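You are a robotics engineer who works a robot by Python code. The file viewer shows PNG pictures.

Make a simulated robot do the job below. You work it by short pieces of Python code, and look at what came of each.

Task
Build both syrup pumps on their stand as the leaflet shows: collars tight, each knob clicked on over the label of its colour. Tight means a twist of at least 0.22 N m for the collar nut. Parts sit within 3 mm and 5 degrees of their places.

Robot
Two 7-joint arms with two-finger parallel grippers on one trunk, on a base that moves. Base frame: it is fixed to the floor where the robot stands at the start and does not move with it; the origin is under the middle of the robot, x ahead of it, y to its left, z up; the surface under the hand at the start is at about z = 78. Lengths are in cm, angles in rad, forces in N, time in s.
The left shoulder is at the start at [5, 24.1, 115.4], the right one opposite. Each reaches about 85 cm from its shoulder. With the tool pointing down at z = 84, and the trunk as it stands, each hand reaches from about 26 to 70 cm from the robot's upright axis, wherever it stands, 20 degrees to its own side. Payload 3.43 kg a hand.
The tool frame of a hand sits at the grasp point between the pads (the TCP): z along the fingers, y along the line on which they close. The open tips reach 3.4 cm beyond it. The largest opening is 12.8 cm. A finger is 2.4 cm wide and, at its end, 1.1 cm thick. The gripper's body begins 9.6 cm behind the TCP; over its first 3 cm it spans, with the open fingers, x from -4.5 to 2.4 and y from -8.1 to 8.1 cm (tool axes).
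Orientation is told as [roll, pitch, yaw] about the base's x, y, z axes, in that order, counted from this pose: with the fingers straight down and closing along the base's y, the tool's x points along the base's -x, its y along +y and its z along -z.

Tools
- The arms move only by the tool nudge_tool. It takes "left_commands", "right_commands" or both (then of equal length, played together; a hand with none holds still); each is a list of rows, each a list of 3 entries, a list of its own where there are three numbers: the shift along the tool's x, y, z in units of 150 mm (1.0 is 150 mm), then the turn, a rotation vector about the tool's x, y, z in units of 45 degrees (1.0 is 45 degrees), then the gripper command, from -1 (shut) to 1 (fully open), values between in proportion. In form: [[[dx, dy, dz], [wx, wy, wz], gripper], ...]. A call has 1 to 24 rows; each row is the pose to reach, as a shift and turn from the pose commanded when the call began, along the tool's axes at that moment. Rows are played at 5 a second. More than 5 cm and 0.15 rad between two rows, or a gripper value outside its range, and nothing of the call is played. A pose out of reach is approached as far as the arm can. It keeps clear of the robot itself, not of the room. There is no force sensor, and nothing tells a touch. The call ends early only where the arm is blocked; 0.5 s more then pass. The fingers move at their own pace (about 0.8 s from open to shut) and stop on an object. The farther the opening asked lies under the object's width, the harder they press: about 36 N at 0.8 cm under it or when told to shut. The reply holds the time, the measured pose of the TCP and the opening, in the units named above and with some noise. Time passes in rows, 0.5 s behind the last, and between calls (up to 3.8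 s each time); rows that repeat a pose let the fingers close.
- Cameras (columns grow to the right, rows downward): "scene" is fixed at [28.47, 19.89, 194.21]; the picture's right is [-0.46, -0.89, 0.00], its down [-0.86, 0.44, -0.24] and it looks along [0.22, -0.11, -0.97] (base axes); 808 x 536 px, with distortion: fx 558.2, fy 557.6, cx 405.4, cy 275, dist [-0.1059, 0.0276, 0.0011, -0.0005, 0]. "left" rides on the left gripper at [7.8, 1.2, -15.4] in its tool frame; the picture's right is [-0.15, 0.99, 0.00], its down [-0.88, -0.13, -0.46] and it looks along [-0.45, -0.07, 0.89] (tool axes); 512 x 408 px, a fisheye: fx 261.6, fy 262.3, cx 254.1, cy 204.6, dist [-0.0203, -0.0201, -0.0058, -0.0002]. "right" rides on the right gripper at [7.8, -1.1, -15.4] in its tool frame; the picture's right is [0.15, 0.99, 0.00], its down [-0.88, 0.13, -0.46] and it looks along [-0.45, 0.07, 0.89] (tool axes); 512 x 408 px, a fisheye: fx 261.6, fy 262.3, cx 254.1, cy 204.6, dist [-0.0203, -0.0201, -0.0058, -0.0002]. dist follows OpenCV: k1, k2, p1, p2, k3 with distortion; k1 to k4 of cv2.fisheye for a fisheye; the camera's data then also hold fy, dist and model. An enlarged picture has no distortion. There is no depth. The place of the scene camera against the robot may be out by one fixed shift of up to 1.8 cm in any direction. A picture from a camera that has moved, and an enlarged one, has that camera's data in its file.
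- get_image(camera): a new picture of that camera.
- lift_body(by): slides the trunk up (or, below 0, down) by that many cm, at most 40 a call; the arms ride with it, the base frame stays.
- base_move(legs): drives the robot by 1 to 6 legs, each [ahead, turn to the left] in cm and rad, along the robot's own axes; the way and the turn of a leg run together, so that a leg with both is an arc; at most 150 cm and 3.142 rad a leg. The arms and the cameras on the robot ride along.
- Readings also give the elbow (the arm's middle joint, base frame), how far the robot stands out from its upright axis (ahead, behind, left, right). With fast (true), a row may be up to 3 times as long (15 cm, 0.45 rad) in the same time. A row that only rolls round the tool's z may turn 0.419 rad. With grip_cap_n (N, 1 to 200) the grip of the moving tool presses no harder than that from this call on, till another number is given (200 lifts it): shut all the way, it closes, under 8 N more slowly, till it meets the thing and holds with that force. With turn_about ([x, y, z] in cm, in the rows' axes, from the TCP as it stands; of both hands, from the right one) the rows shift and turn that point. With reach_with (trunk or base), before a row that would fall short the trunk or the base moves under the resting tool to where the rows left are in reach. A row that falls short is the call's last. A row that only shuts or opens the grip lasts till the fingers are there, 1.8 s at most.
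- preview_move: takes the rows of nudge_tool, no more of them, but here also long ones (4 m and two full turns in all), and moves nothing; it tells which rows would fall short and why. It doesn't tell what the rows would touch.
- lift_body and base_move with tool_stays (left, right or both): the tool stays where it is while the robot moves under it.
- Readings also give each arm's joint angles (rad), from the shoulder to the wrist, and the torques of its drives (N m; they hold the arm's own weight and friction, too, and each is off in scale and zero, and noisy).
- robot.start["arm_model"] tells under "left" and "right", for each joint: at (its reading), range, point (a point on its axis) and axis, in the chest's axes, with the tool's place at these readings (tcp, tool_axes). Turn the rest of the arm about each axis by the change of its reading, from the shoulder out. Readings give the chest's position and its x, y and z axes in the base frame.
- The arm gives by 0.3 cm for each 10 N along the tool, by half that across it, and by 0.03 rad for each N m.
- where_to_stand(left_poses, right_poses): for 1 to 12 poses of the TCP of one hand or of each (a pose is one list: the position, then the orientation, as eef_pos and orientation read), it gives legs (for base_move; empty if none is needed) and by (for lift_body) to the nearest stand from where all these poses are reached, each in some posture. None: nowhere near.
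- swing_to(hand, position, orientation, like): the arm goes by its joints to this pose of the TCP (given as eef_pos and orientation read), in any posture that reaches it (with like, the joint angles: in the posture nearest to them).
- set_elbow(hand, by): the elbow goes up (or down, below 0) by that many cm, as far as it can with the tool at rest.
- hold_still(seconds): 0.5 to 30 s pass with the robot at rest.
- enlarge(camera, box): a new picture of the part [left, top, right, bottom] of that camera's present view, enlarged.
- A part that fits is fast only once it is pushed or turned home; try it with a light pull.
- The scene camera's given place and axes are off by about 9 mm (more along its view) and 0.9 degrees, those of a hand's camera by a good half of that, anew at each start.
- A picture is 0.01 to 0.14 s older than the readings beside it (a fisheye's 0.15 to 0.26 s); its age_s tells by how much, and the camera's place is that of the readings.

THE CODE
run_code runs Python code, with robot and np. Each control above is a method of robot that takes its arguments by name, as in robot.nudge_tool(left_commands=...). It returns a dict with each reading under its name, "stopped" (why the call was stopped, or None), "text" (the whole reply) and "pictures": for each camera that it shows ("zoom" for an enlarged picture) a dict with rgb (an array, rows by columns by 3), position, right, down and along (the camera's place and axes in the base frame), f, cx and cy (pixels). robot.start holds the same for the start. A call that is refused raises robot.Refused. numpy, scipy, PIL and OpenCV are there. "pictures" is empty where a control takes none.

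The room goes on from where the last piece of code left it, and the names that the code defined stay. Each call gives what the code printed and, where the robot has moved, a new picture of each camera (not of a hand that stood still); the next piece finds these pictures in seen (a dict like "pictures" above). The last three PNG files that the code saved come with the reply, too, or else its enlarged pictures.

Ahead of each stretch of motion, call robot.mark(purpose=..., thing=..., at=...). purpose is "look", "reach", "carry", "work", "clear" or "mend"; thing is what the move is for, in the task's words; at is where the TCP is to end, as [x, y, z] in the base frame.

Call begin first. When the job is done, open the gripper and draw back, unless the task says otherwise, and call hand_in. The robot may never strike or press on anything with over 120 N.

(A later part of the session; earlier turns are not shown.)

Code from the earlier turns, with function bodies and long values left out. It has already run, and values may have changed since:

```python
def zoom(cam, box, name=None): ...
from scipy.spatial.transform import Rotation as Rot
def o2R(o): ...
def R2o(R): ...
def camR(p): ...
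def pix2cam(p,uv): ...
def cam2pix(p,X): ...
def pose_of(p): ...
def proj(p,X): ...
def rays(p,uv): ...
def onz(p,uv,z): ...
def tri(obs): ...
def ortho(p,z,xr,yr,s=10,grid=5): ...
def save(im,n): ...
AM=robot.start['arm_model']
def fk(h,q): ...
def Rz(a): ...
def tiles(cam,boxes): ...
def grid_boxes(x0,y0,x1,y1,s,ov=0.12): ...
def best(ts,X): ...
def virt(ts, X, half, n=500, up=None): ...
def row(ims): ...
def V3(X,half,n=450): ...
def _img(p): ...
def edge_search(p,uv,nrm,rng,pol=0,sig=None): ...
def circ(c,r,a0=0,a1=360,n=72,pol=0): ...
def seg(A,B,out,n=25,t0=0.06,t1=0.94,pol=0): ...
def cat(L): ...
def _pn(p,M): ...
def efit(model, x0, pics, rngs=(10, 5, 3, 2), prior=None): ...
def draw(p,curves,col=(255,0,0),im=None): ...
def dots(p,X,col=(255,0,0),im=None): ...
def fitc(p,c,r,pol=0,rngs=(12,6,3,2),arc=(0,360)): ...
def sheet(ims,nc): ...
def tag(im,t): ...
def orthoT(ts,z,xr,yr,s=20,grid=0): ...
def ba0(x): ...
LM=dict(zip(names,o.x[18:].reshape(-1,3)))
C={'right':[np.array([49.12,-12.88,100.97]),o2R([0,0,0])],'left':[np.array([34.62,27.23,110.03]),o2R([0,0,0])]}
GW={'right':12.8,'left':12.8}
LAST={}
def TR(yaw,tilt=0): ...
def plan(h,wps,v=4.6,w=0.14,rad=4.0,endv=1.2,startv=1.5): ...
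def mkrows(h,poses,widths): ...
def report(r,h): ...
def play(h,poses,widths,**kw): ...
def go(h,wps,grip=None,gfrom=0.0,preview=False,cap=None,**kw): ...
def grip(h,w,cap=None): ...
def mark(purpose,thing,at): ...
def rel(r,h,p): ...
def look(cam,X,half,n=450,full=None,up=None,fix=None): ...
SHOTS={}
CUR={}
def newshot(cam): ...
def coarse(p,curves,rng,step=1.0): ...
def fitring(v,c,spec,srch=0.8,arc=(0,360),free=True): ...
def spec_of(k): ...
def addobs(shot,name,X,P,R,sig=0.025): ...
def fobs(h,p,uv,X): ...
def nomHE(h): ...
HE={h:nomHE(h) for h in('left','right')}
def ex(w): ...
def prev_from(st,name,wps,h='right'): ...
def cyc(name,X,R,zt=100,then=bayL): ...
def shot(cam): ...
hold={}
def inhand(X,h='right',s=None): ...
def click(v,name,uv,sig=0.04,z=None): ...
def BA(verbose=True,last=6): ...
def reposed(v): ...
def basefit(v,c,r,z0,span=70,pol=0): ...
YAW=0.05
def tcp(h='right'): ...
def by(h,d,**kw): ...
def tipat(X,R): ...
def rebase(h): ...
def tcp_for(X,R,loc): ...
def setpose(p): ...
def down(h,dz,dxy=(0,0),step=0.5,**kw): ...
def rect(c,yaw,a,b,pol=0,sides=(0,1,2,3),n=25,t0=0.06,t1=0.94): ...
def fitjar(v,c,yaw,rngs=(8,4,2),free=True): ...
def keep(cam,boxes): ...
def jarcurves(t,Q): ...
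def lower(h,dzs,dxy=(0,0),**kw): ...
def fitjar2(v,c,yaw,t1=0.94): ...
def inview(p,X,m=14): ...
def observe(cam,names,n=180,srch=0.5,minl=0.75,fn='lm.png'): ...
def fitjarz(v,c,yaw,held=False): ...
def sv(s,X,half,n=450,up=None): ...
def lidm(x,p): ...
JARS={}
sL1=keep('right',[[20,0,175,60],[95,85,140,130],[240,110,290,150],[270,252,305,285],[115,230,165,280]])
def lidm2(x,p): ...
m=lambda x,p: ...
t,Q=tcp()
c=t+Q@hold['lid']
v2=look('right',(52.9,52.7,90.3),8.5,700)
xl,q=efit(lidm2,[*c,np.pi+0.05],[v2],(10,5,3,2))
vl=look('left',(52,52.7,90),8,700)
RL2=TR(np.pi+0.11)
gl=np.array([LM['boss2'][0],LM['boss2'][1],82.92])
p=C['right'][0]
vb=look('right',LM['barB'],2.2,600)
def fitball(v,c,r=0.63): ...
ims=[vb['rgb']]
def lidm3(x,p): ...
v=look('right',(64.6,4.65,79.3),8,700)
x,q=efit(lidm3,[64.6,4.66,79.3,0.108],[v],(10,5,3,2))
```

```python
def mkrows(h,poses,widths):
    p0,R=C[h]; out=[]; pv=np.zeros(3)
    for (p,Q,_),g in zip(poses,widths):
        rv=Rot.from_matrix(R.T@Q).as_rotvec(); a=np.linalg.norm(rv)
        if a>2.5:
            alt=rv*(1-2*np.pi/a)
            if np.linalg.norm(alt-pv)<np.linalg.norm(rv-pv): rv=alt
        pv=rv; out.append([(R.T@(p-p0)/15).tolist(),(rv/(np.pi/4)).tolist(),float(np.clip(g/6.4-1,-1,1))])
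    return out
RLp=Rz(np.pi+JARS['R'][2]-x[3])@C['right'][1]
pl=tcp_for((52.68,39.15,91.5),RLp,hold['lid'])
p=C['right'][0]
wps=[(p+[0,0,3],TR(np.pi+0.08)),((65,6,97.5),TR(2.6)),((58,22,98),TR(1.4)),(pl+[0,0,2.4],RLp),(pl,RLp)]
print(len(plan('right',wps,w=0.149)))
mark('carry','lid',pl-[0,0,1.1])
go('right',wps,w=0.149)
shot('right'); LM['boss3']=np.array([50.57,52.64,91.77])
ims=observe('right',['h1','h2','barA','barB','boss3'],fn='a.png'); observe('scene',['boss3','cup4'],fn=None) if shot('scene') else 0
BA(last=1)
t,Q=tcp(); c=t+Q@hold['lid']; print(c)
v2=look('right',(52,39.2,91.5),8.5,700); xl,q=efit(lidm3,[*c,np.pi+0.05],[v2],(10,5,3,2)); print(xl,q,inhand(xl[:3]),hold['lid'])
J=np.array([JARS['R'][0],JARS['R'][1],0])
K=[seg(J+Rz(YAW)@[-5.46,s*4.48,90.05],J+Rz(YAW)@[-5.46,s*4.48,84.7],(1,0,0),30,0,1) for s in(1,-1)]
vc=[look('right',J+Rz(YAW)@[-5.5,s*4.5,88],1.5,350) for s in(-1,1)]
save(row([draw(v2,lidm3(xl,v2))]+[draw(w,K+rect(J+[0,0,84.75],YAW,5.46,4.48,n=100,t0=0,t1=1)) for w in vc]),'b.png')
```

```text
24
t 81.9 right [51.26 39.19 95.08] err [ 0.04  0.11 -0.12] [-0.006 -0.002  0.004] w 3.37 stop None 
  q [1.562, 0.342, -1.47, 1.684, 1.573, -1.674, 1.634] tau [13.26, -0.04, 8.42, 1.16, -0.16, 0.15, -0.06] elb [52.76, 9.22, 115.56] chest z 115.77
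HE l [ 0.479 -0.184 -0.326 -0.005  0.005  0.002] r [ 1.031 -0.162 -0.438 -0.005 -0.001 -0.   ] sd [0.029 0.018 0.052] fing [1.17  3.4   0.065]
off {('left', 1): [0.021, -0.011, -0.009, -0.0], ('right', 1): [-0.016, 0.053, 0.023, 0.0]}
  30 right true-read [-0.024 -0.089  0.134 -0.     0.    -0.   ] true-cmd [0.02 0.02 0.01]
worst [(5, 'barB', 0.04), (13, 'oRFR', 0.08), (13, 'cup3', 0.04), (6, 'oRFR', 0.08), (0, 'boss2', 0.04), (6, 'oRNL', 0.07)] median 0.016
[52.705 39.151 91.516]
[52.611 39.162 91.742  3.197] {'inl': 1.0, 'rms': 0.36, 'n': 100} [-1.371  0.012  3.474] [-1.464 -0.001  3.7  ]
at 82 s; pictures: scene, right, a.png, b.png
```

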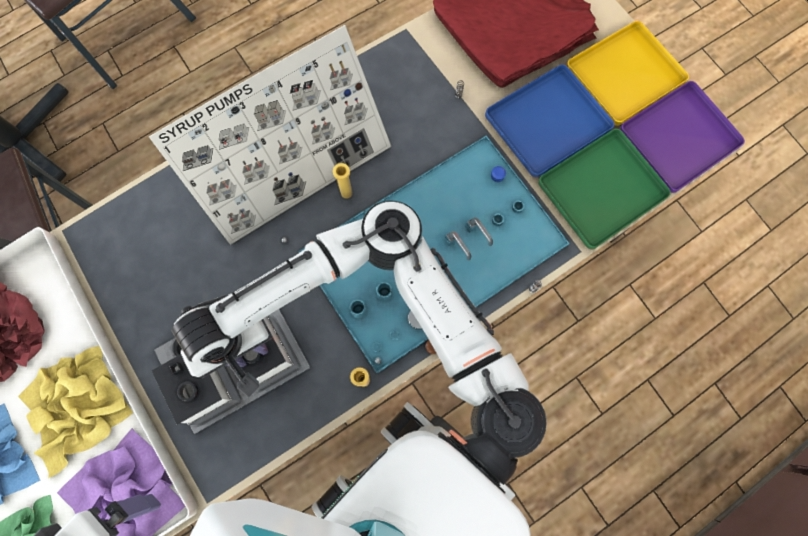

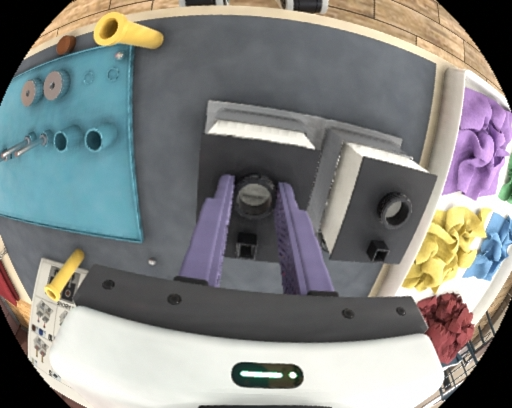

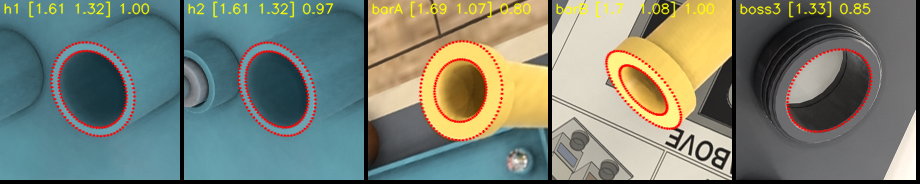

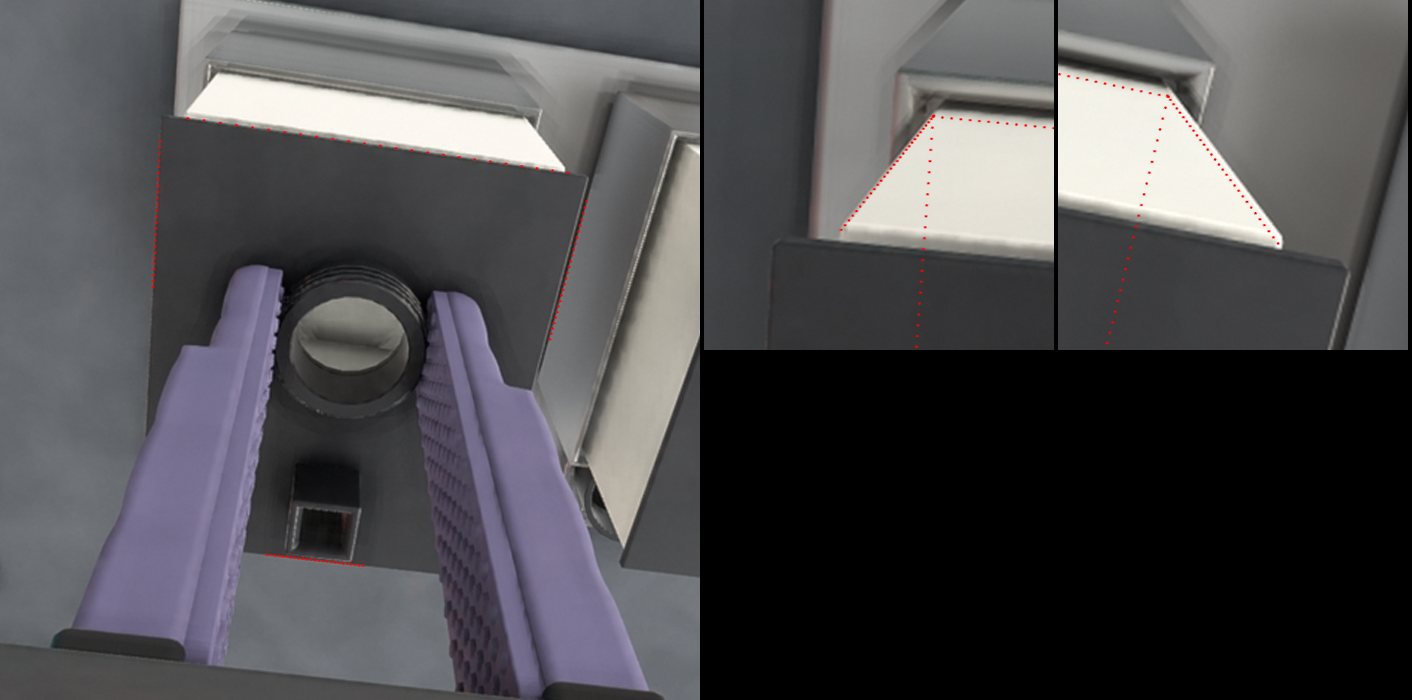

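```python
lower('right',[0.35,0.7,1.0,1.27],(-0.01,0.02))
shot('right'); observe('right',['h1','h2','boss3'],fn=None); BA(last=1)
t,Q=tcp(); c=t+Q@hold['lid']; print(c, LM['boss3'])
v2=look('right',(52,39.2,90.3),8.5,600); 
shot('left'); vl=look('left',(52.7,39.2,90),8,600)
save(row([draw(v2,rect(c,0.05,5.69,4.71)),draw(vl,rect(c,0.05,5.69,4.71))]),'a.png')
# barrel sizes
def cylsil(p,c,r,z0,z1,n=25,pol=0):
    P=pose_of(p)[0]; d=np.array([c[0]-P[0],c[1]-P[1]]); D=np.linalg.norm(d); u=d/D; w=np.array([-u[1],u[0]]); s=r/D; out=[]
    for sg in(1,-1):
        e=-s*u+sg*np.sqrt(1-s*s)*w; xy=np.array(c[:2])+r*e
        out.append(seg([*xy,z0],[*xy,z1],[*e,0],n,0,1,pol))
    return out
ims=[]
for w in [sv(1,LM['barA']-[0,0,6],7.5,500),look('right',LM['barA']-[0,0,6],7.5,500)]:
    m=lambda x,p:cylsil(p,x[:2],x[2],79.5,86,pol=-1)
    xb,q=efit(m,[*LM['barA'][:2],1.2],[w],(8,4,2),prior=lambda y:(y[:2]-LM['barA'][:2])*30); print(xb,q)
    xf,q,_=basefit(w,LM['barA'],1.7,89.5,60); xg,q2,_=basefit(w,LM['barA'],xb[2],78.0,60); print('flange bottom',xf,q,'foot',xg,q2)
    ims.append(draw(w,m(xb,w)+[circ((*LM['barA'][:2],xf[0]),1.7),circ((*LM['barA'][:2],xg[0]),xb[2])]))
save(row(ims),'b.png'); print(LM['barA'],LM['barB'])
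```

```text
t 83.0 right [51.24 39.09 94.03] err [ 0.03 -0.01  0.1 ] [ 0.    -0.001  0.005] w 3.37 stop None 
  q [1.553, 0.346, -1.497, 1.689, 1.562, -1.641, 1.634] tau [11.05, -0.26, 7.77, 0.5, -0.02, 0.11, -0.03] elb [52.45, 9.16, 115.33] chest z 115.86
HE l [ 0.479 -0.182 -0.326 -0.005  0.005  0.002] r [ 1.036 -0.156 -0.441 -0.005 -0.002 -0.   ] sd [0.028 0.017 0.052] fing [1.17  3.4   0.066]
off {('left', 1): [0.025, -0.009, -0.011, -0.0], ('right', 1): [-0.013, 0.048, 0.029, 0.0]}
  32 right true-read [-0.049  0.035 -0.019 -0.002 -0.     0.001] true-cmd [-0.02  0.02  0.08]
worst [(5, 'barB', 0.04), (13, 'oRFR', 0.08), (6, 'oRFR', 0.07), (13, 'cup3', 0.04), (0, 'boss2', 0.04), (6, 'oRNL', 0.07)] median 0.016
[52.657 39.196 90.313] [50.642 52.812 91.753]
code57:12: RuntimeWarning: invalid value encountered in sqrt
  e=-s*u+sg*np.sqrt(1-s*s)*w; xy=np.array(c[:2])+r*e
[38.708 23.504  1.261] {'inl': 1.0, 'rms': 0.11, 'n': 52}
flange bottom [89.34] {'inl': 0.97, 'rms': 0.2, 'n': 40} foot [77.886] {'inl': 0.55, 'rms': 0.59, 'n': 40}
[38.732 23.502  1.255] {'inl': 0.98, 'rms': 0.23, 'n': 52}
flange bottom [89.404] {'inl': 0.71, 'rms': 0.5, 'n': 38} foot [78.357] {'inl': 1.0, 'rms': 0.18, 'n': 40}
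[38.717 23.504 90.139] [77.116  8.575 90.055]
at 83 s; pictures: scene, right, a.png, b.png
```

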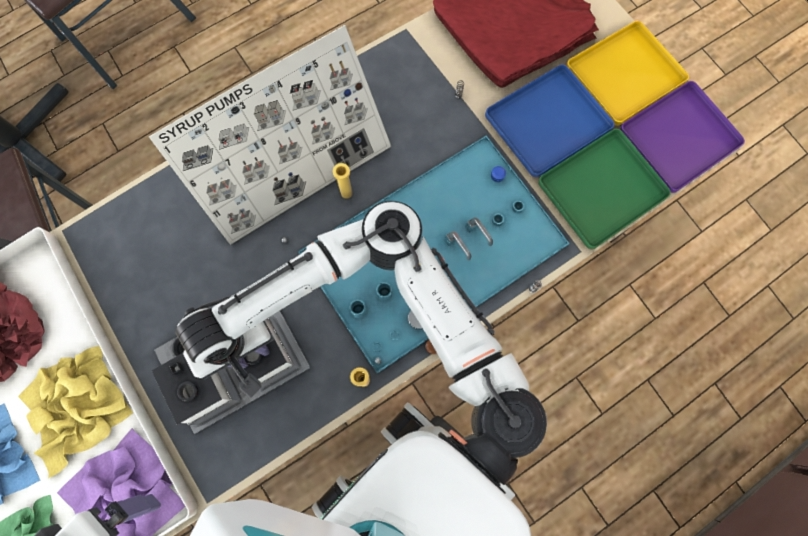

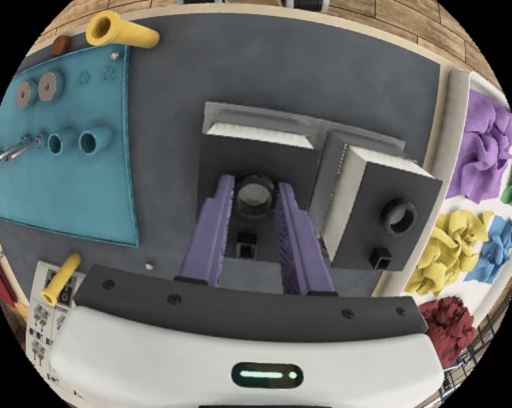

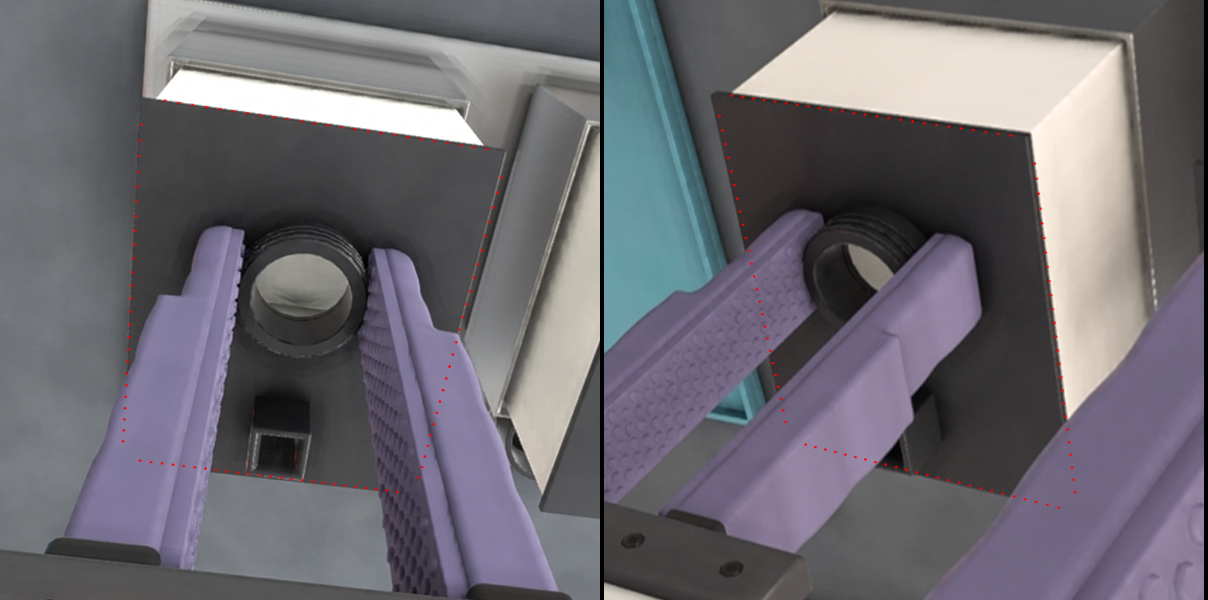

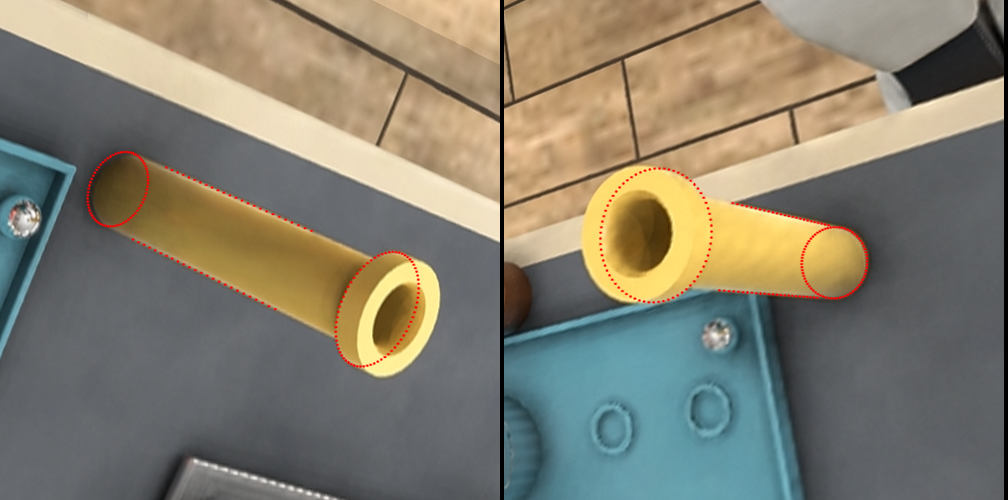

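```python
rebase('right')
RB=TR(0.4); gb=np.array([LM['barA'][0],LM['barA'][1],92.68])
p=C['right'][0]
wps=[(p+[0,0,4],None),(gb+[0,0,6],RB),(gb+[0,0,2.0],RB)]
chk=wps+[(gb,RB),(gb+[0,0,14],RB),((50.6,52.8,108),TR(YAW)),((50.6,52.8,95),TR(YAW))]
print(robot.preview_move(right_commands=mkrows('right',[(np.array(a),C['right'][1] if R is None else R,0) for a,R in chk],[5.4]*len(chk)))['text'])
```

```text
every row is in reach
at 83 s; pictures: scene
```

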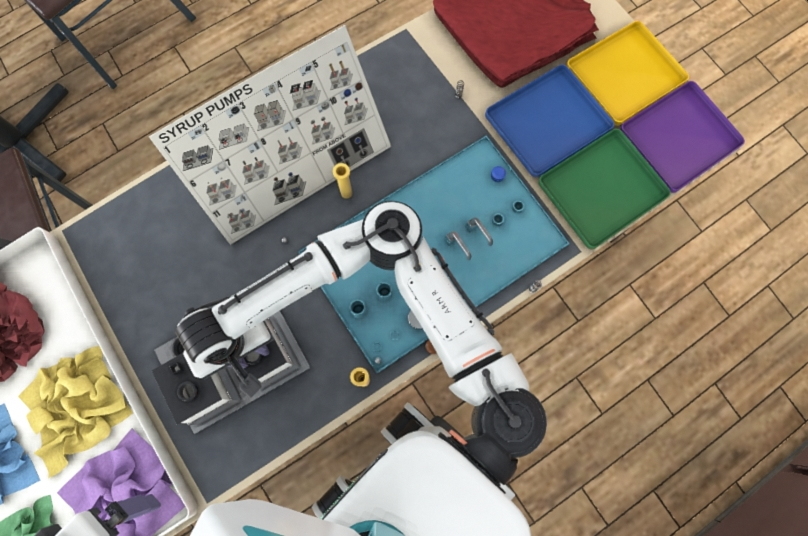

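```python
mark('clear','lid',p+[0,0,4])
grip('right',5.4)
mark('reach','barrel',gb)
go('right',[(p+[0,0,4.5],None),(gb+[0,0,6],RB),(gb+[0,0,2.0],RB)],rad=2.5)
shot('right'); shot('scene'); LM['boss4']=np.array([51.22,39.12,91.75])
ims=observe('right',['barA','r1','r2','h1','h2','col1','col2','boss4'],fn=None)+observe('scene',['boss3','boss4'],fn=None)+observe('left',['boss4'],fn=None); save(sheet(ims,8),'a.png')
BA(last=1); print({k:LM[k].round(2) for k in['barA','boss3','boss4']})
sBA=keep('right',[[170,130,230,190],[60,90,140,170]])
```

```text
t 83.9 right [51.24 39.13 94.  ] err [ 0.05 -0.02  0.04] [ 0.    -0.001  0.005] w 5.43 stop None 
  q [1.552, 0.346, -1.497, 1.689, 1.562, -1.641, 1.634] tau [11.81, -0.3, 7.38, 0.35, 0.05, -0.12, -0.05] elb [52.52, 9.05, 115.51] chest z 115.85
t 86.1 right [38.81 23.37 94.56] err [ 0.09 -0.13 -0.12] [-0.005 -0.006  0.005] w 5.42 stop None 
  q [1.534, 0.771, -1.419, 2.48, 1.653, -1.676, 1.648] tau [7.73, 0.6, 5.88, 0.23, -0.09, 0.02, -0.03] elb [50.5, -3.65, 115.2] chest z 115.61
HE l [ 0.471 -0.182 -0.324 -0.005  0.005  0.002] r [ 1.03  -0.159 -0.438 -0.005 -0.001 -0.   ] sd [0.028 0.017 0.052] fing [1.17  3.402 0.065]
off {('left', 1): [0.029, -0.016, -0.013, -0.0], ('right', 1): [0.0, -0.007, -0.006, 0.0]}
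  34 right true-read [-0.142  0.11   0.042  0.001  0.001 -0.005] true-cmd [-0.05 -0.02 -0.08]
worst [(13, 'cup3', 0.04), (5, 'barB', 0.04), (13, 'oRFR', 0.08), (0, 'boss2', 0.04), (6, 'oRFR', 0.07), (6, 'oRNL', 0.07)] median 0.016
{'barA': array([38.73, 23.5 , 90.14]), 'boss3': array([50.65, 52.8 , 91.75]), 'boss4': array([51.22, 39.12, 91.75])}
at 86 s; pictures: scene, right, a.png
```

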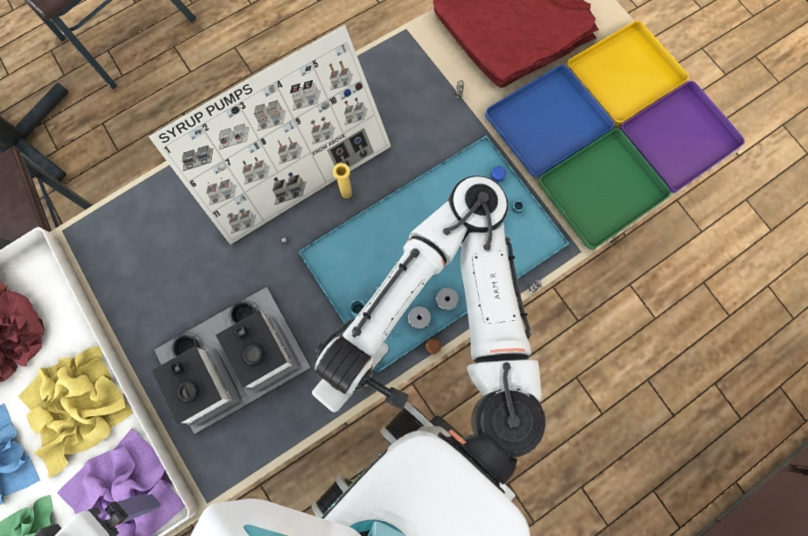

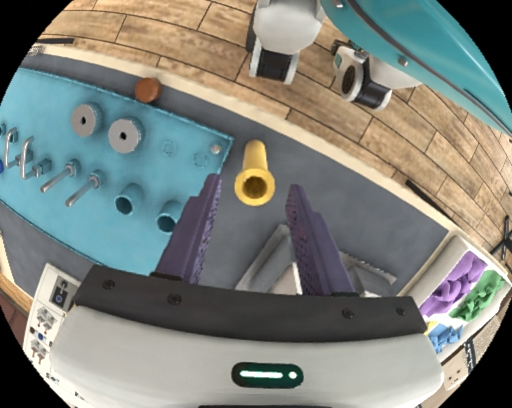

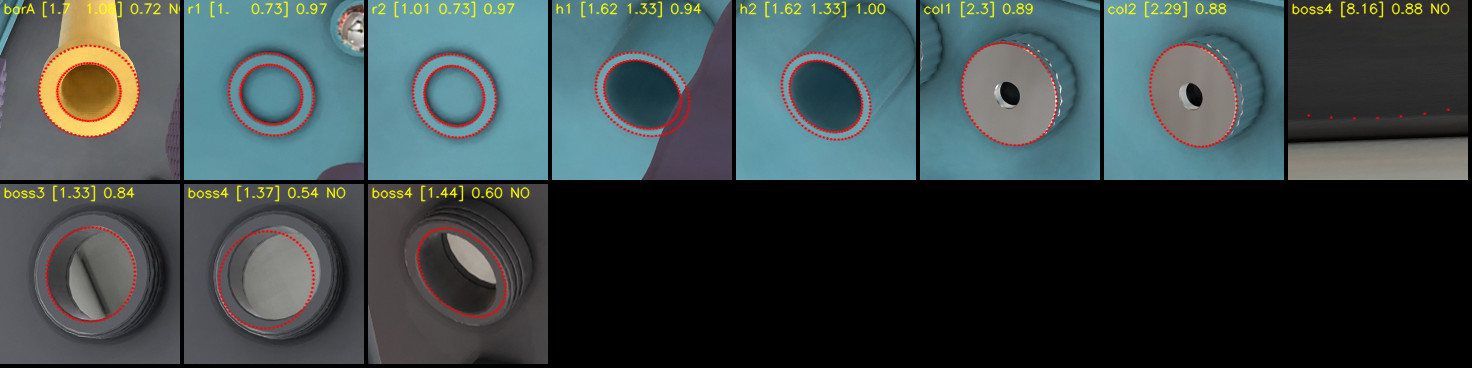

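```python
import inspect
def fitboss(v,c,rngs=(6,4,2)):
    z=c[2]; m=lambda x,p:[circ((x[0],x[1],z),x[2],n=120)]
    x,q=efit(m,[c[0],c[1],1.32],[v],rngs,prior=lambda y:(y[2:]-1.32)*200); return x,q,draw(v,m(x,v))
ims=[]
for cam,k,c in [('scene','boss3',LM['boss3']),('scene','boss4',(51.28,39.08,91.75)),('left','boss4',(51.28,39.1,91.75))]:
    w=look(cam,c,2.3,360); xb,q,im=fitboss(w,c); print(cam,k,xb,q); ims.append(im)
    addobs(w['shot'],k,[xb[0],xb[1],c[2]],*pose_of(CUR[cam]))
LIDS={}
for k,c in [('L',(52.05,52.75)),('R',(52.7,39.15))]:
    w=look('scene',(*c,90.33),8,500); m=lambda x,p:rect((x[0],x[1],90.33),x[2],5.69,4.71,0,(0,1))
    xb,q=efit(m,[*c,0.05],[w],(6,3,2)); print(k,xb,q,'boss',(xb[:2]-1.43*np.array([np.cos(xb[2]),np.sin(xb[2])])).round(2)); LIDS[k]=xb; ims.append(draw(w,rect((xb[0],xb[1],90.33),xb[2],5.69,4.71)))
save(sheet(ims,3),'a.png')
w=look('right',LM['barA'],2.5,300); xb,q,im=fitring(w,LM['barA'],[(1.7,-1)],0.4,(-90,90)); print(xb,q,inhand([xb[0],xb[1],LM['barA'][2]]))
```

```text
scene boss3 [50.652 52.765  1.356] {'inl': 0.98, 'rms': 0.2, 'n': 120}
scene boss4 [51.284 39.086  1.332] {'inl': 0.76, 'rms': 0.45, 'n': 121}
left boss4 [51.193 39.064  1.3  ] {'inl': 0.86, 'rms': 0.34, 'n': 121}
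L [52.067 52.785  0.05 ] {'inl': 1.0, 'rms': 0.2, 'n': 50} boss [50.64 52.71]
R [52.683 39.154  0.057] {'inl': 0.98, 'rms': 0.15, 'n': 50} boss [51.26 39.07]
[38.707 23.488  1.699] {'inl': 0.97, 'rms': 0.22, 'n': 73} [-0.024  0.015  4.462]
at 86 s; pictures: a.png
```

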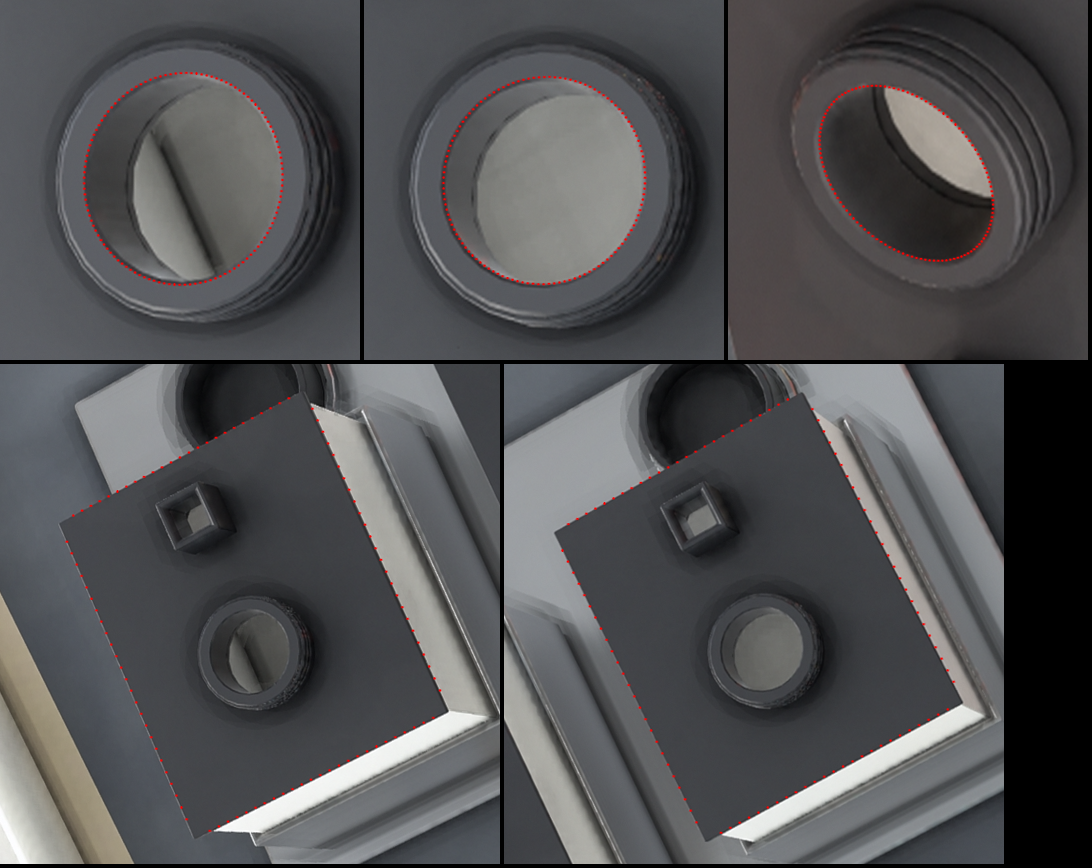

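```python
go('right',[(gb+[0.03,0.01,0.05],RB)])
grip('right',0,cap=30)
shot('right')
def tiltR(a,b): return Rot.from_rotvec([a,b,0]).as_matrix()
def circ3(c,M,r,a0=0,a1=360,n=72,pol=0):
    X,T,O,pl_=circ((0,0,0),r,a0,a1,n,pol); return (X@M.T+c,T@M.T,O@M.T,pl_)
def sil3(p,c,M,r,z0,z1,n=25,pol=0,sides=(1,-1)):
    P=(pose_of(p)[0]-c)@M; D=np.hypot(P[0],P[1]); u=-P[:2]/D; w=np.array([-u[1],u[0]]); s=r/D; out=[]
    for sg in sides:
        e=np.r_[-s*u+sg*np.sqrt(1-s*s)*w,0]; out.append(seg(c+M@(r*e+[0,0,z0]),c+M@(r*e+[0,0,z1]),M@e,n,0,1,pol))
    return out
def near_az(p,c): P=pose_of(p)[0]; return np.degrees(np.arctan2(P[1]-c[1],P[0]-c[0]))
def barm(x,p):
    c=x[:3]; M=tiltR(x[3],x[4]); a=near_az(p,c)
    return [circ3(c,M,1.70,a+120,a+240,40,-1),circ3(c,M,1.07,a-60,a+60,30,1)]+sil3(p,c,M,1.255,-11.3,-5,25,-1)+[circ3(c+M@[0,0,-BL],M,1.255,a-70,a+70,40,-1)]
BL=11.78
v=look('right',LM['barA']-[0,0,4],3.6,700)
x,q=efit(barm,[*LM['barA'],0,0],[v],(6,3,2)); print(x,q,LM['barA']); save(draw(v,barm(x,v)),'a.png')
hold['bar']=inhand(x[:3]); hold['barR']=tcp()[1].T@tiltR(x[3],x[4]); print(hold['bar'])
```

```text
t 86.9 right [38.81 23.51 92.6 ] err [ 0.06 -0.   -0.13] [-0.005 -0.006  0.005] w 5.42 stop None 
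  q [1.491, 0.773, -1.461, 2.48, 1.576, -1.655, 1.641] tau [8.2, 0.67, 5.68, 1.16, -0.17, 0.0, 0.11] elb [50.61, -3.89, 113.78] chest z 115.61
t 88.0 right [38.8  23.52 92.59] err [ 0.05  0.01 -0.14] [-0.005 -0.006  0.005] w 3.26 stop None 
  q [1.491, 0.773, -1.461, 2.48, 1.576, -1.655, 1.642] tau [8.33, 0.5, 5.97, 0.35, -0.05, 0.02, 0.06] elb [50.61, -3.89, 113.78] chest z 115.61
[38.798 23.512 90.007 -0.011  0.004] {'inl': 0.92, 'rms': 0.3, 'n': 156} [38.726 23.498 90.14 ]
[-0.026 -0.     2.696]
at 88 s; pictures: scene, right, a.png
```

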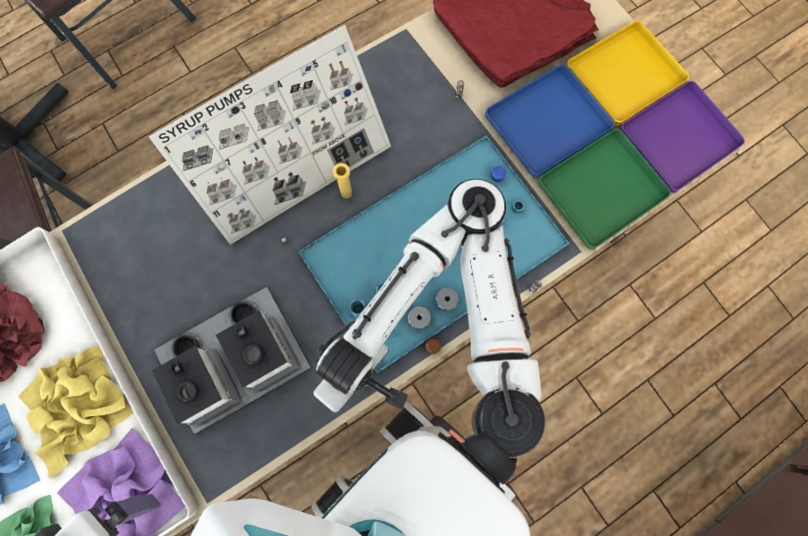

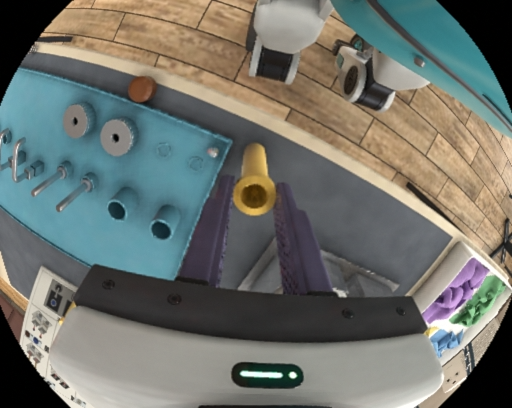

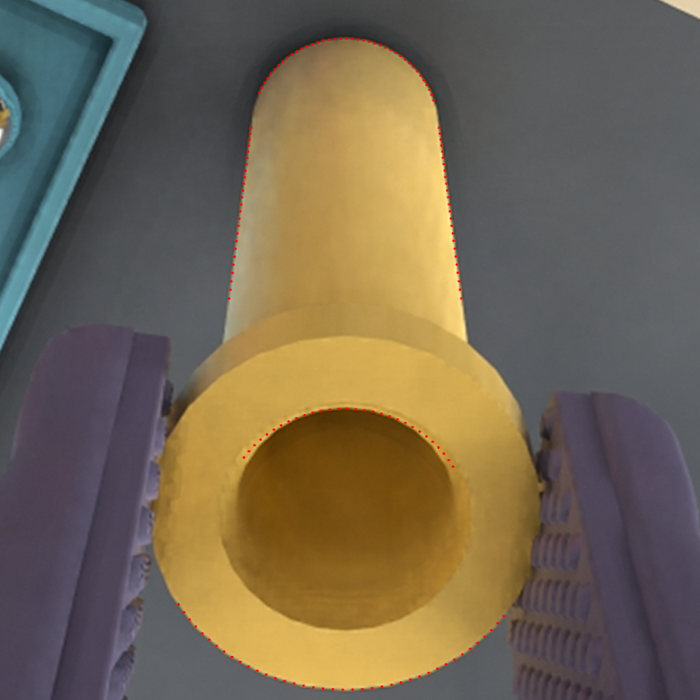

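```python
RV=TR(-1.07,0.70); PV=np.array([39.0,75.0,108.0])
fake=dict(CUR['left']); fake['P']=PV+RV@HE['left'][0]; fake['R']=RV@HE['left'][1]
print(fake['P'],proj(fake,[(50.65,52.8,91.75),(51.3,39.1,91.75),(50.65,52.8,101),(51.3,39.1,101),(55.5,53,92),(56.1,39.3,92)]).round(0).tolist())
go('left',[(PV,RV)],preview=True)
def go2(wr,wl,**kw):
    pr=plan('right',wr,**kw); pl_=plan('left',wl); n=max(len(pr),len(pl_)); assert n<=24
    pr+= [pr[-1]]*(n-len(pr)); pl_+=[pl_[-1]]*(n-len(pl_))
    return dict(right_commands=mkrows('right',pr,[GW['right']]*n),left_commands=mkrows('left',pl_,[GW['left']]*n)),pr[-1],pl_[-1]
RI=TR(YAW); ph=np.array([50.65,52.76,106.95])
wr=[((39.5,25,100),RB),((43,36,108.2),TR(0.2)),(ph+[0,0,1.3],RI),(ph,RI)]
cmd,er,el=go2(wr,[(PV,RV)],rad=3)
print(len(cmd['right_commands']),robot.preview_move(**cmd)['text'])
```

```text
[ 31.966  89.866 114.73 ] [[259.0, 175.0], [237.0, 205.0], [264.0, 224.0], [241.0, 245.0], [283.0, 179.0], [257.0, 207.0]]
12 rows left hand would fall short: row 6, 7, 8, 9, 10, 11, 12 (row 6: joint 7 at its end (1 is at the shoulder); short by 0.8 cm and 0.105 rad; another posture of the arm reaches the last pose; with reach_with the robot looks for a place from which the rows are in reach)
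12 left hand would fall short: row 6, 7, 8, 9, 10, 11, 12 (row 6: joint 7 at its end (1 is at the shoulder); short by 0.8 cm and 0.105 rad; another posture of the arm reaches the last pose; with reach_with the robot looks for a place from which the rows are in reach)
at 88 s; pictures: scene
```

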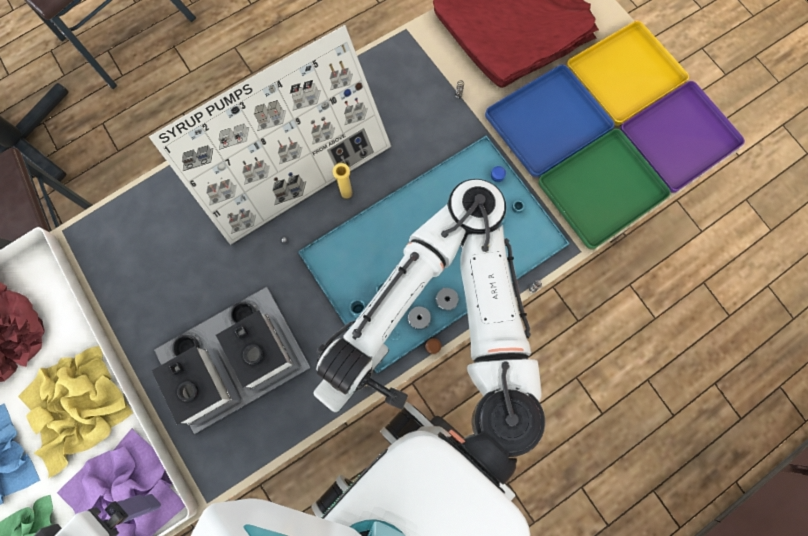

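```python
def aim(camP,target,R_now,h='left',roll=0):
    a=R_now@HE[h][1][:,2]; b=np.array(target,float)-camP; b/=np.linalg.norm(b); ax=np.cross(a,b)
    R=ex(b*roll)@ex(ax/np.linalg.norm(ax)*np.arccos(a@b))@R_now
    return np.array(camP)-R@HE[h][0],R
for roll in (0,0.4):
    PV,RV=aim(np.array([32,89,114.]),(51,46,93),C['left'][1],roll=roll)
    fake['P']=PV+RV@HE['left'][0]; fake['R']=RV@HE['left'][1]
    print(PV,RV[:,2],RV[:,1],proj(fake,[(50.65,52.8,91.75),(51.3,39.1,91.75),(50.65,52.8,101),(51.3,39.1,101),(55.5,53,92),(56.1,39.3,92)]).round(0).tolist())
    go('left',[(PV,RV)],preview=True)
```

```text
[ 38.705  74.26  106.684] [-0.077 -0.821 -0.566] [ 0.168  0.549 -0.819] [[279.0, 206.0], [243.0, 198.0], [236.0, 232.0], [207.0, 218.0], [286.0, 230.0], [249.0, 217.0]]
8 rows left hand would fall short: row 6, 7, 8 (row 6: joint 1, 7 at its end (1 is at the shoulder); short by 1.3 cm and 0.122 rad; another posture of the arm reaches the last pose; with reach_with the robot looks for a place from which the rows are in reach)
[ 38.731  74.238 106.752] [ 0.008 -0.721 -0.693] [ 0.506  0.6   -0.619] [[278.0, 196.0], [241.0, 203.0], [248.0, 237.0], [216.0, 235.0], [293.0, 216.0], [254.0, 218.0]]
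9 rows left hand would fall short: row 6, 7, 8, 9 (row 6: joint 1, 7 at its end (1 is at the shoulder); short by 1.3 cm and 0.122 rad; another posture of the arm reaches the last pose; with reach_with the robot looks for a place from which the rows are in reach)
at 88 s; pictures: scene
```

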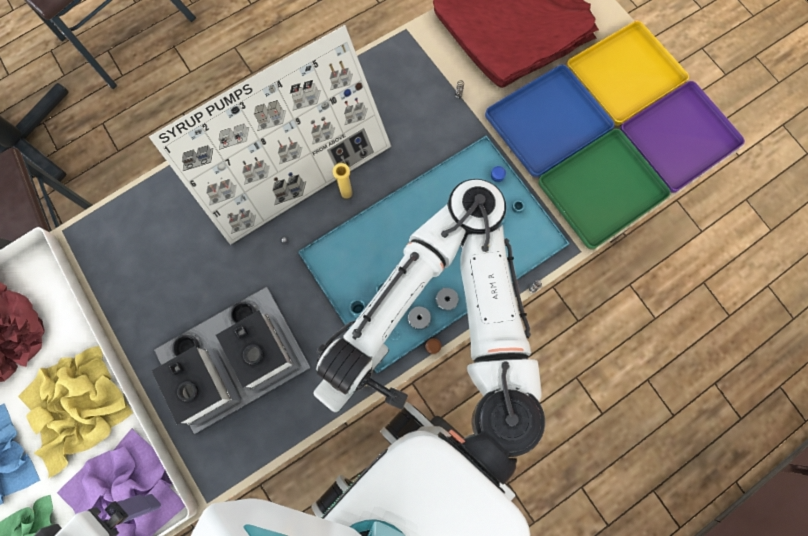

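```python
for cp in ([32,89,114.],[30,86,116.],[27,84,115.]):
  for roll in (-0.4,-0.8):
    PV,RV=aim(np.array(cp),(51,46,93),C['left'][1],roll=roll)
    print(cp,roll,PV,RV[:,2],RV[:,1],end=' ')
    poses=plan('left',[(PV,RV)]); print(len(poses),robot.preview_move(left_commands=mkrows('left',poses,[12.8]*len(poses)))['text'][:130])
```

```text
[32, 89, 114.0] -0.4 [ 38.655  74.266 106.627] [-0.099 -0.908 -0.407] [-0.201  0.418 -0.886] 9 left hand would fall short: row 8, 9 (row 8: joint 1, 7 at its end (1 is at the shoulder); short by 1.4 cm and 0.14 rad; another p
[32, 89, 114.0] -0.8 [ 38.59   74.255 106.59 ] [-0.053 -0.969 -0.24 ] [-0.541  0.23  -0.809] 10 left hand would fall short: row 10 (row 10: joint 1, 7 at its end (1 is at the shoulder); short by 0.9 cm and 0.087 rad; another p
[30, 86, 116.0] -0.4 [ 37.455  72.097 107.821] [-0.049 -0.884 -0.464] [-0.209  0.464 -0.861] 8 left hand would fall short: row 8 (row 8: joint 1, 7 at its end (1 is at the shoulder); short by 1.0 cm and 0.122 rad; another pos
[30, 86, 116.0] -0.8 [ 37.391  72.086 107.782] [-0.003 -0.953 -0.302] [-0.541  0.255 -0.801] 10 every row is in reach
[27, 84, 115.0] -0.4 [ 35.618  70.631 107.079] [ 0.023 -0.876 -0.483] [-0.175  0.472 -0.864] 8 left hand would fall short: row 8 (row 8: joint 1, 7 at its end (1 is at the shoulder); short by 0.6 cm and 0.087 rad; another pos
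[27, 84, 115.0] -0.8 [ 35.557  70.617 107.036] [ 0.062 -0.946 -0.318] [-0.5    0.247 -0.83 ] 10 every row is in reach
at 88 s; pictures: scene
```

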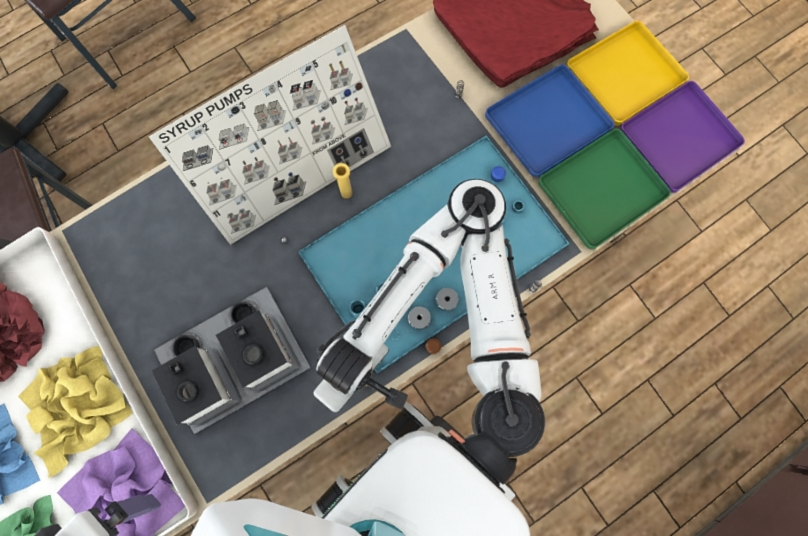

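```python
def aim(camP,target,R_now,uv,h='left',roll=0):
    a=R_now@HE[h][1]@pix2cam(CUR[h],uv)[0]; b=np.array(target,float)-camP; b/=np.linalg.norm(b); ax=np.cross(a,b)
    R=ex(b*roll)@ex(ax/np.linalg.norm(ax)*np.arccos(a@b))@R_now
    return np.array(camP)-R@HE[h][0],R
def ik_track(h,q0,poses,chest,cax):
    q=np.array(q0,float); lim=np.array(AM[h]['range'])
    for p,R,_ in poses:
        pc=cax@(p-chest); Rc=cax@R
        for it in range(6):
            f=lambda q:(lambda a:np.r_[(a[0]-pc)/20,Rot.from_matrix(a[1]@Rc.T).as_rotvec()])(fk(h,q))
            e=f(q); J=np.stack([(f(q+1e-4*np.eye(7)[i])-e)/1e-4 for i in range(7)],1); q=q-np.linalg.pinv(J)@e
    return q
for cp,uv in (([32,85,114.],(110,165)),([34,84,114.],(100,160))):
  for roll in (0,-0.3):
    PV,RV=aim(np.array(cp),(51,46,93),C['left'][1],uv,roll=roll)
    fake['P']=PV+RV@HE['left'][0]; fake['R']=RV@HE['left'][1]
    poses=plan('left',[(PV,RV)])
    print(cp,roll,PV,RV[:,2],RV[:,1],proj(fake,[(50.65,52.8,91.75),(51.3,39.1,91.75),(50.65,52.8,101),(51.3,39.1,101),(55.5,53,92),(56.1,39.3,92)]).round(0).tolist())
    print('   ',len(poses),robot.preview_move(left_commands=mkrows('left',poses,[12.8]*len(poses)))['text'][:130],ik_track('left',LAST['left_joint angles'],poses,np.array(LAST['chest position']),np.array(LAST['chest axes'])))
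```

```text
[32, 85, 114.0] 0 [ 42.375  78.77  100.989] [ 0.14  -0.467 -0.873] [-0.191  0.853 -0.486] [[137.0, 169.0], [98.0, 157.0], [92.0, 196.0], [60.0, 178.0], [142.0, 195.0], [102.0, 178.0]]
    6 left hand would fall short: row 6 (row 6: joint 1, 7 at its end (1 is at the shoulder); short by 1.2 cm and 0.035 rad; another pos [-0.865  2.136  0.669  1.334 -0.638  1.385 -3.22 ]
[32, 85, 114.0] -0.3 [39.863 78.333 99.527] [-0.    -0.559 -0.829] [-0.419  0.753 -0.507] [[135.0, 177.0], [101.0, 153.0], [84.0, 189.0], [60.0, 161.0], [132.0, 204.0], [99.0, 175.0]]
    6 every row is in reach [-0.939  2.183  0.627  1.239 -0.533  1.527 -3.082]
[34, 84, 114.0] 0 [ 44.059  78.352 100.484] [ 0.12  -0.434 -0.893] [-0.215  0.867 -0.45 ] [[128.0, 163.0], [88.0, 152.0], [81.0, 190.0], [49.0, 173.0], [133.0, 191.0], [92.0, 175.0]]
    7 left hand would fall short: row 7 (row 7: joint 1, 7 at its end (1 is at the shoulder); short by 0.8 cm and 0.017 rad; another pos [-0.911  2.202  0.691  1.297 -0.645  1.372 -3.184]
[34, 84, 114.0] -0.3 [41.34  77.965 98.985] [-0.03  -0.524 -0.851] [-0.438  0.772 -0.46 ] [[126.0, 172.0], [90.0, 148.0], [74.0, 183.0], [49.0, 155.0], [123.0, 200.0], [88.0, 172.0]]
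    6 every row is in reach [-0.98   2.248  0.644  1.2   -0.542  1.522 -3.047]
at 88 s; pictures: scene
```

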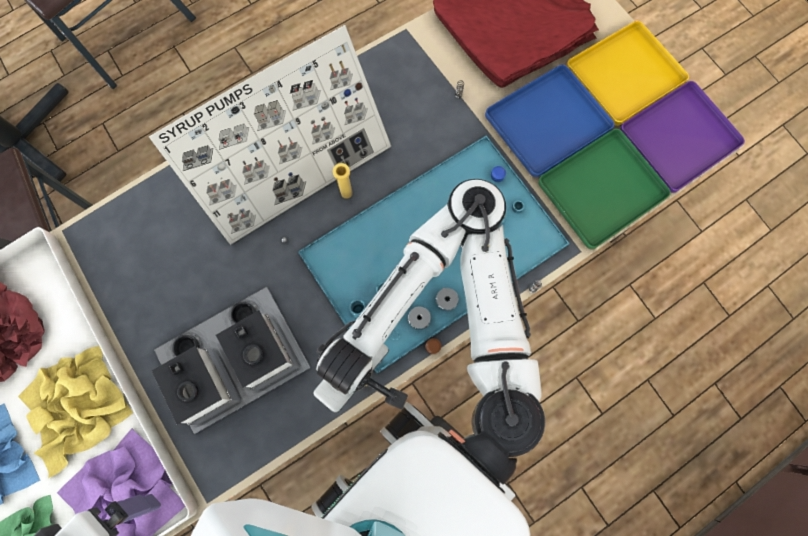

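```python
for cp,uv,roll in (([31,82,115.],(110,140),-0.5),([31,82,115.],(110,140),-0.7),([32,80,113.],(100,150),-0.7),([33,80,114.],(120,120),-0.6),([33,82,113.],(130,110),-0.8)):
    PV,RV=aim(np.array(cp),(51,46,93),C['left'][1],uv,roll=roll)
    fake['P']=PV+RV@HE['left'][0]; fake['R']=RV@HE['left'][1]
    poses=plan('left',[(PV,RV)])
    print(cp,uv,roll,PV,RV[:,2],RV[:,1],proj(fake,[(50.65,52.8,91.75),(51.3,39.1,91.75),(50.65,52.8,101),(51.3,39.1,101),(55.5,53,92),(56.1,39.3,92)]).round(0).tolist())
    print('   ',len(poses),ik_track('left',LAST['left_joint angles'],poses,np.array(LAST['chest position']),np.array(LAST['chest axes'])))
```

```text
[31, 82, 115.0] (110, 140) -0.5 [38.275 76.64  99.7  ] [ 0.019 -0.577 -0.816] [-0.633  0.625 -0.457] [[133.0, 160.0], [103.0, 124.0], [81.0, 162.0], [61.0, 123.0], [124.0, 185.0], [95.0, 146.0]]
    6 [-0.838  2.124  0.556  1.375 -0.528  1.472 -2.793]
[31, 82, 115.0] (110, 140) -0.7 [36.412 75.903 99.211] [-0.045 -0.646 -0.762] [-0.754  0.522 -0.399] [[129.0, 164.0], [106.0, 122.0], [78.0, 155.0], [66.0, 112.0], [115.0, 188.0], [95.0, 143.0]]
    7 [-0.863  2.128  0.518  1.354 -0.457  1.542 -2.684]
[32, 80, 113.0] (100, 150) -0.7 [36.869 73.758 97.091] [-0.084 -0.641 -0.763] [-0.741  0.552 -0.383] [[120.0, 176.0], [96.0, 131.0], [65.0, 167.0], [54.0, 120.0], [106.0, 201.0], [85.0, 153.0]]
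    7 [-0.921  2.161  0.537  1.399 -0.459  1.485 -2.685]
[33, 80, 114.0] (120, 120) -0.6 [39.956 74.615 98.561] [ 0.037 -0.616 -0.787] [-0.722  0.528 -0.447] [[142.0, 144.0], [114.0, 103.0], [86.0, 138.0], [71.0, 94.0], [128.0, 170.0], [103.0, 125.0]]
    7 [-0.901  2.155  0.575  1.379 -0.461  1.412 -2.682]
[33, 82, 113.0] (130, 110) -0.8 [38.696 75.273 97.571] [ 0.021 -0.714 -0.7  ] [-0.832  0.376 -0.408] [[144.0, 137.0], [129.0, 93.0], [93.0, 117.0], [90.0, 74.0], [126.0, 159.0], [114.0, 112.0]]
    8 [-0.983  2.148  0.552  1.284 -0.341  1.497 -2.628]
at 88 s; pictures: none, as the robot has not moved
```

```python
PV,RV=aim(np.array([33,81.5,115.5]),(51,46,93),C['left'][1],(120,120),roll=-0.6)
cmd,er,el=go2(wr,[(PV,RV)],rad=3)
tx=robot.preview_move(**cmd)['text']; print(PV,tx); assert 'every' in tx
mark('carry','barrel',ph-[0,0,11.5])
r=robot.nudge_tool(**cmd); C['right']=[er[0],er[1]]; C['left']=[el[0],el[1]]; report(r,'right'); report(r,'left')
shot('right'); shot('left'); SHOTS[CUR['left']['shot']]['csig']=0.08
ims=observe('left',['cup3','cup4','h1','h2','barB','col1','col2','sh1'],fn='a.png')
vl=look('left',(50.65,52.76,93),3.5,600); vr=look('right',(50.65,52.76,92),2.5,600)
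save(row([draw(w,[circ(LM['boss3'],1.32)]) for w in (vl,vr)]),'b.png')
```

```text
[39.637 76.162 99.905] every row is in reach
t 90.8 right [ 50.58  52.85 106.77] err [-0.07  0.09 -0.18] [-0.001 -0.004 -0.002] w 3.25 stop None 
  q [1.868, -0.166, -1.511, 0.962, 1.805, -1.744, 1.452] tau [13.04, 1.73, 6.3, -1.08, 0.04, -0.16, -0.02] elb [46.54, 23.83, 124.79] chest z 115.79
t 90.8 left [39.58 76.01 99.87] err [-0.06 -0.15 -0.03] [-0.     0.    -0.001] w 12.82 stop None 
  q [-0.897, 2.169, 0.572, 1.312, -0.461, 1.485, -2.704] tau [10.59, 5.21, 5.19, -2.34, 0.7, 0.22, 0.09] elb [11.41, 81.31, 126.2] chest z 115.79
at 91 s; pictures: scene, right, left, a.png, b.png
```

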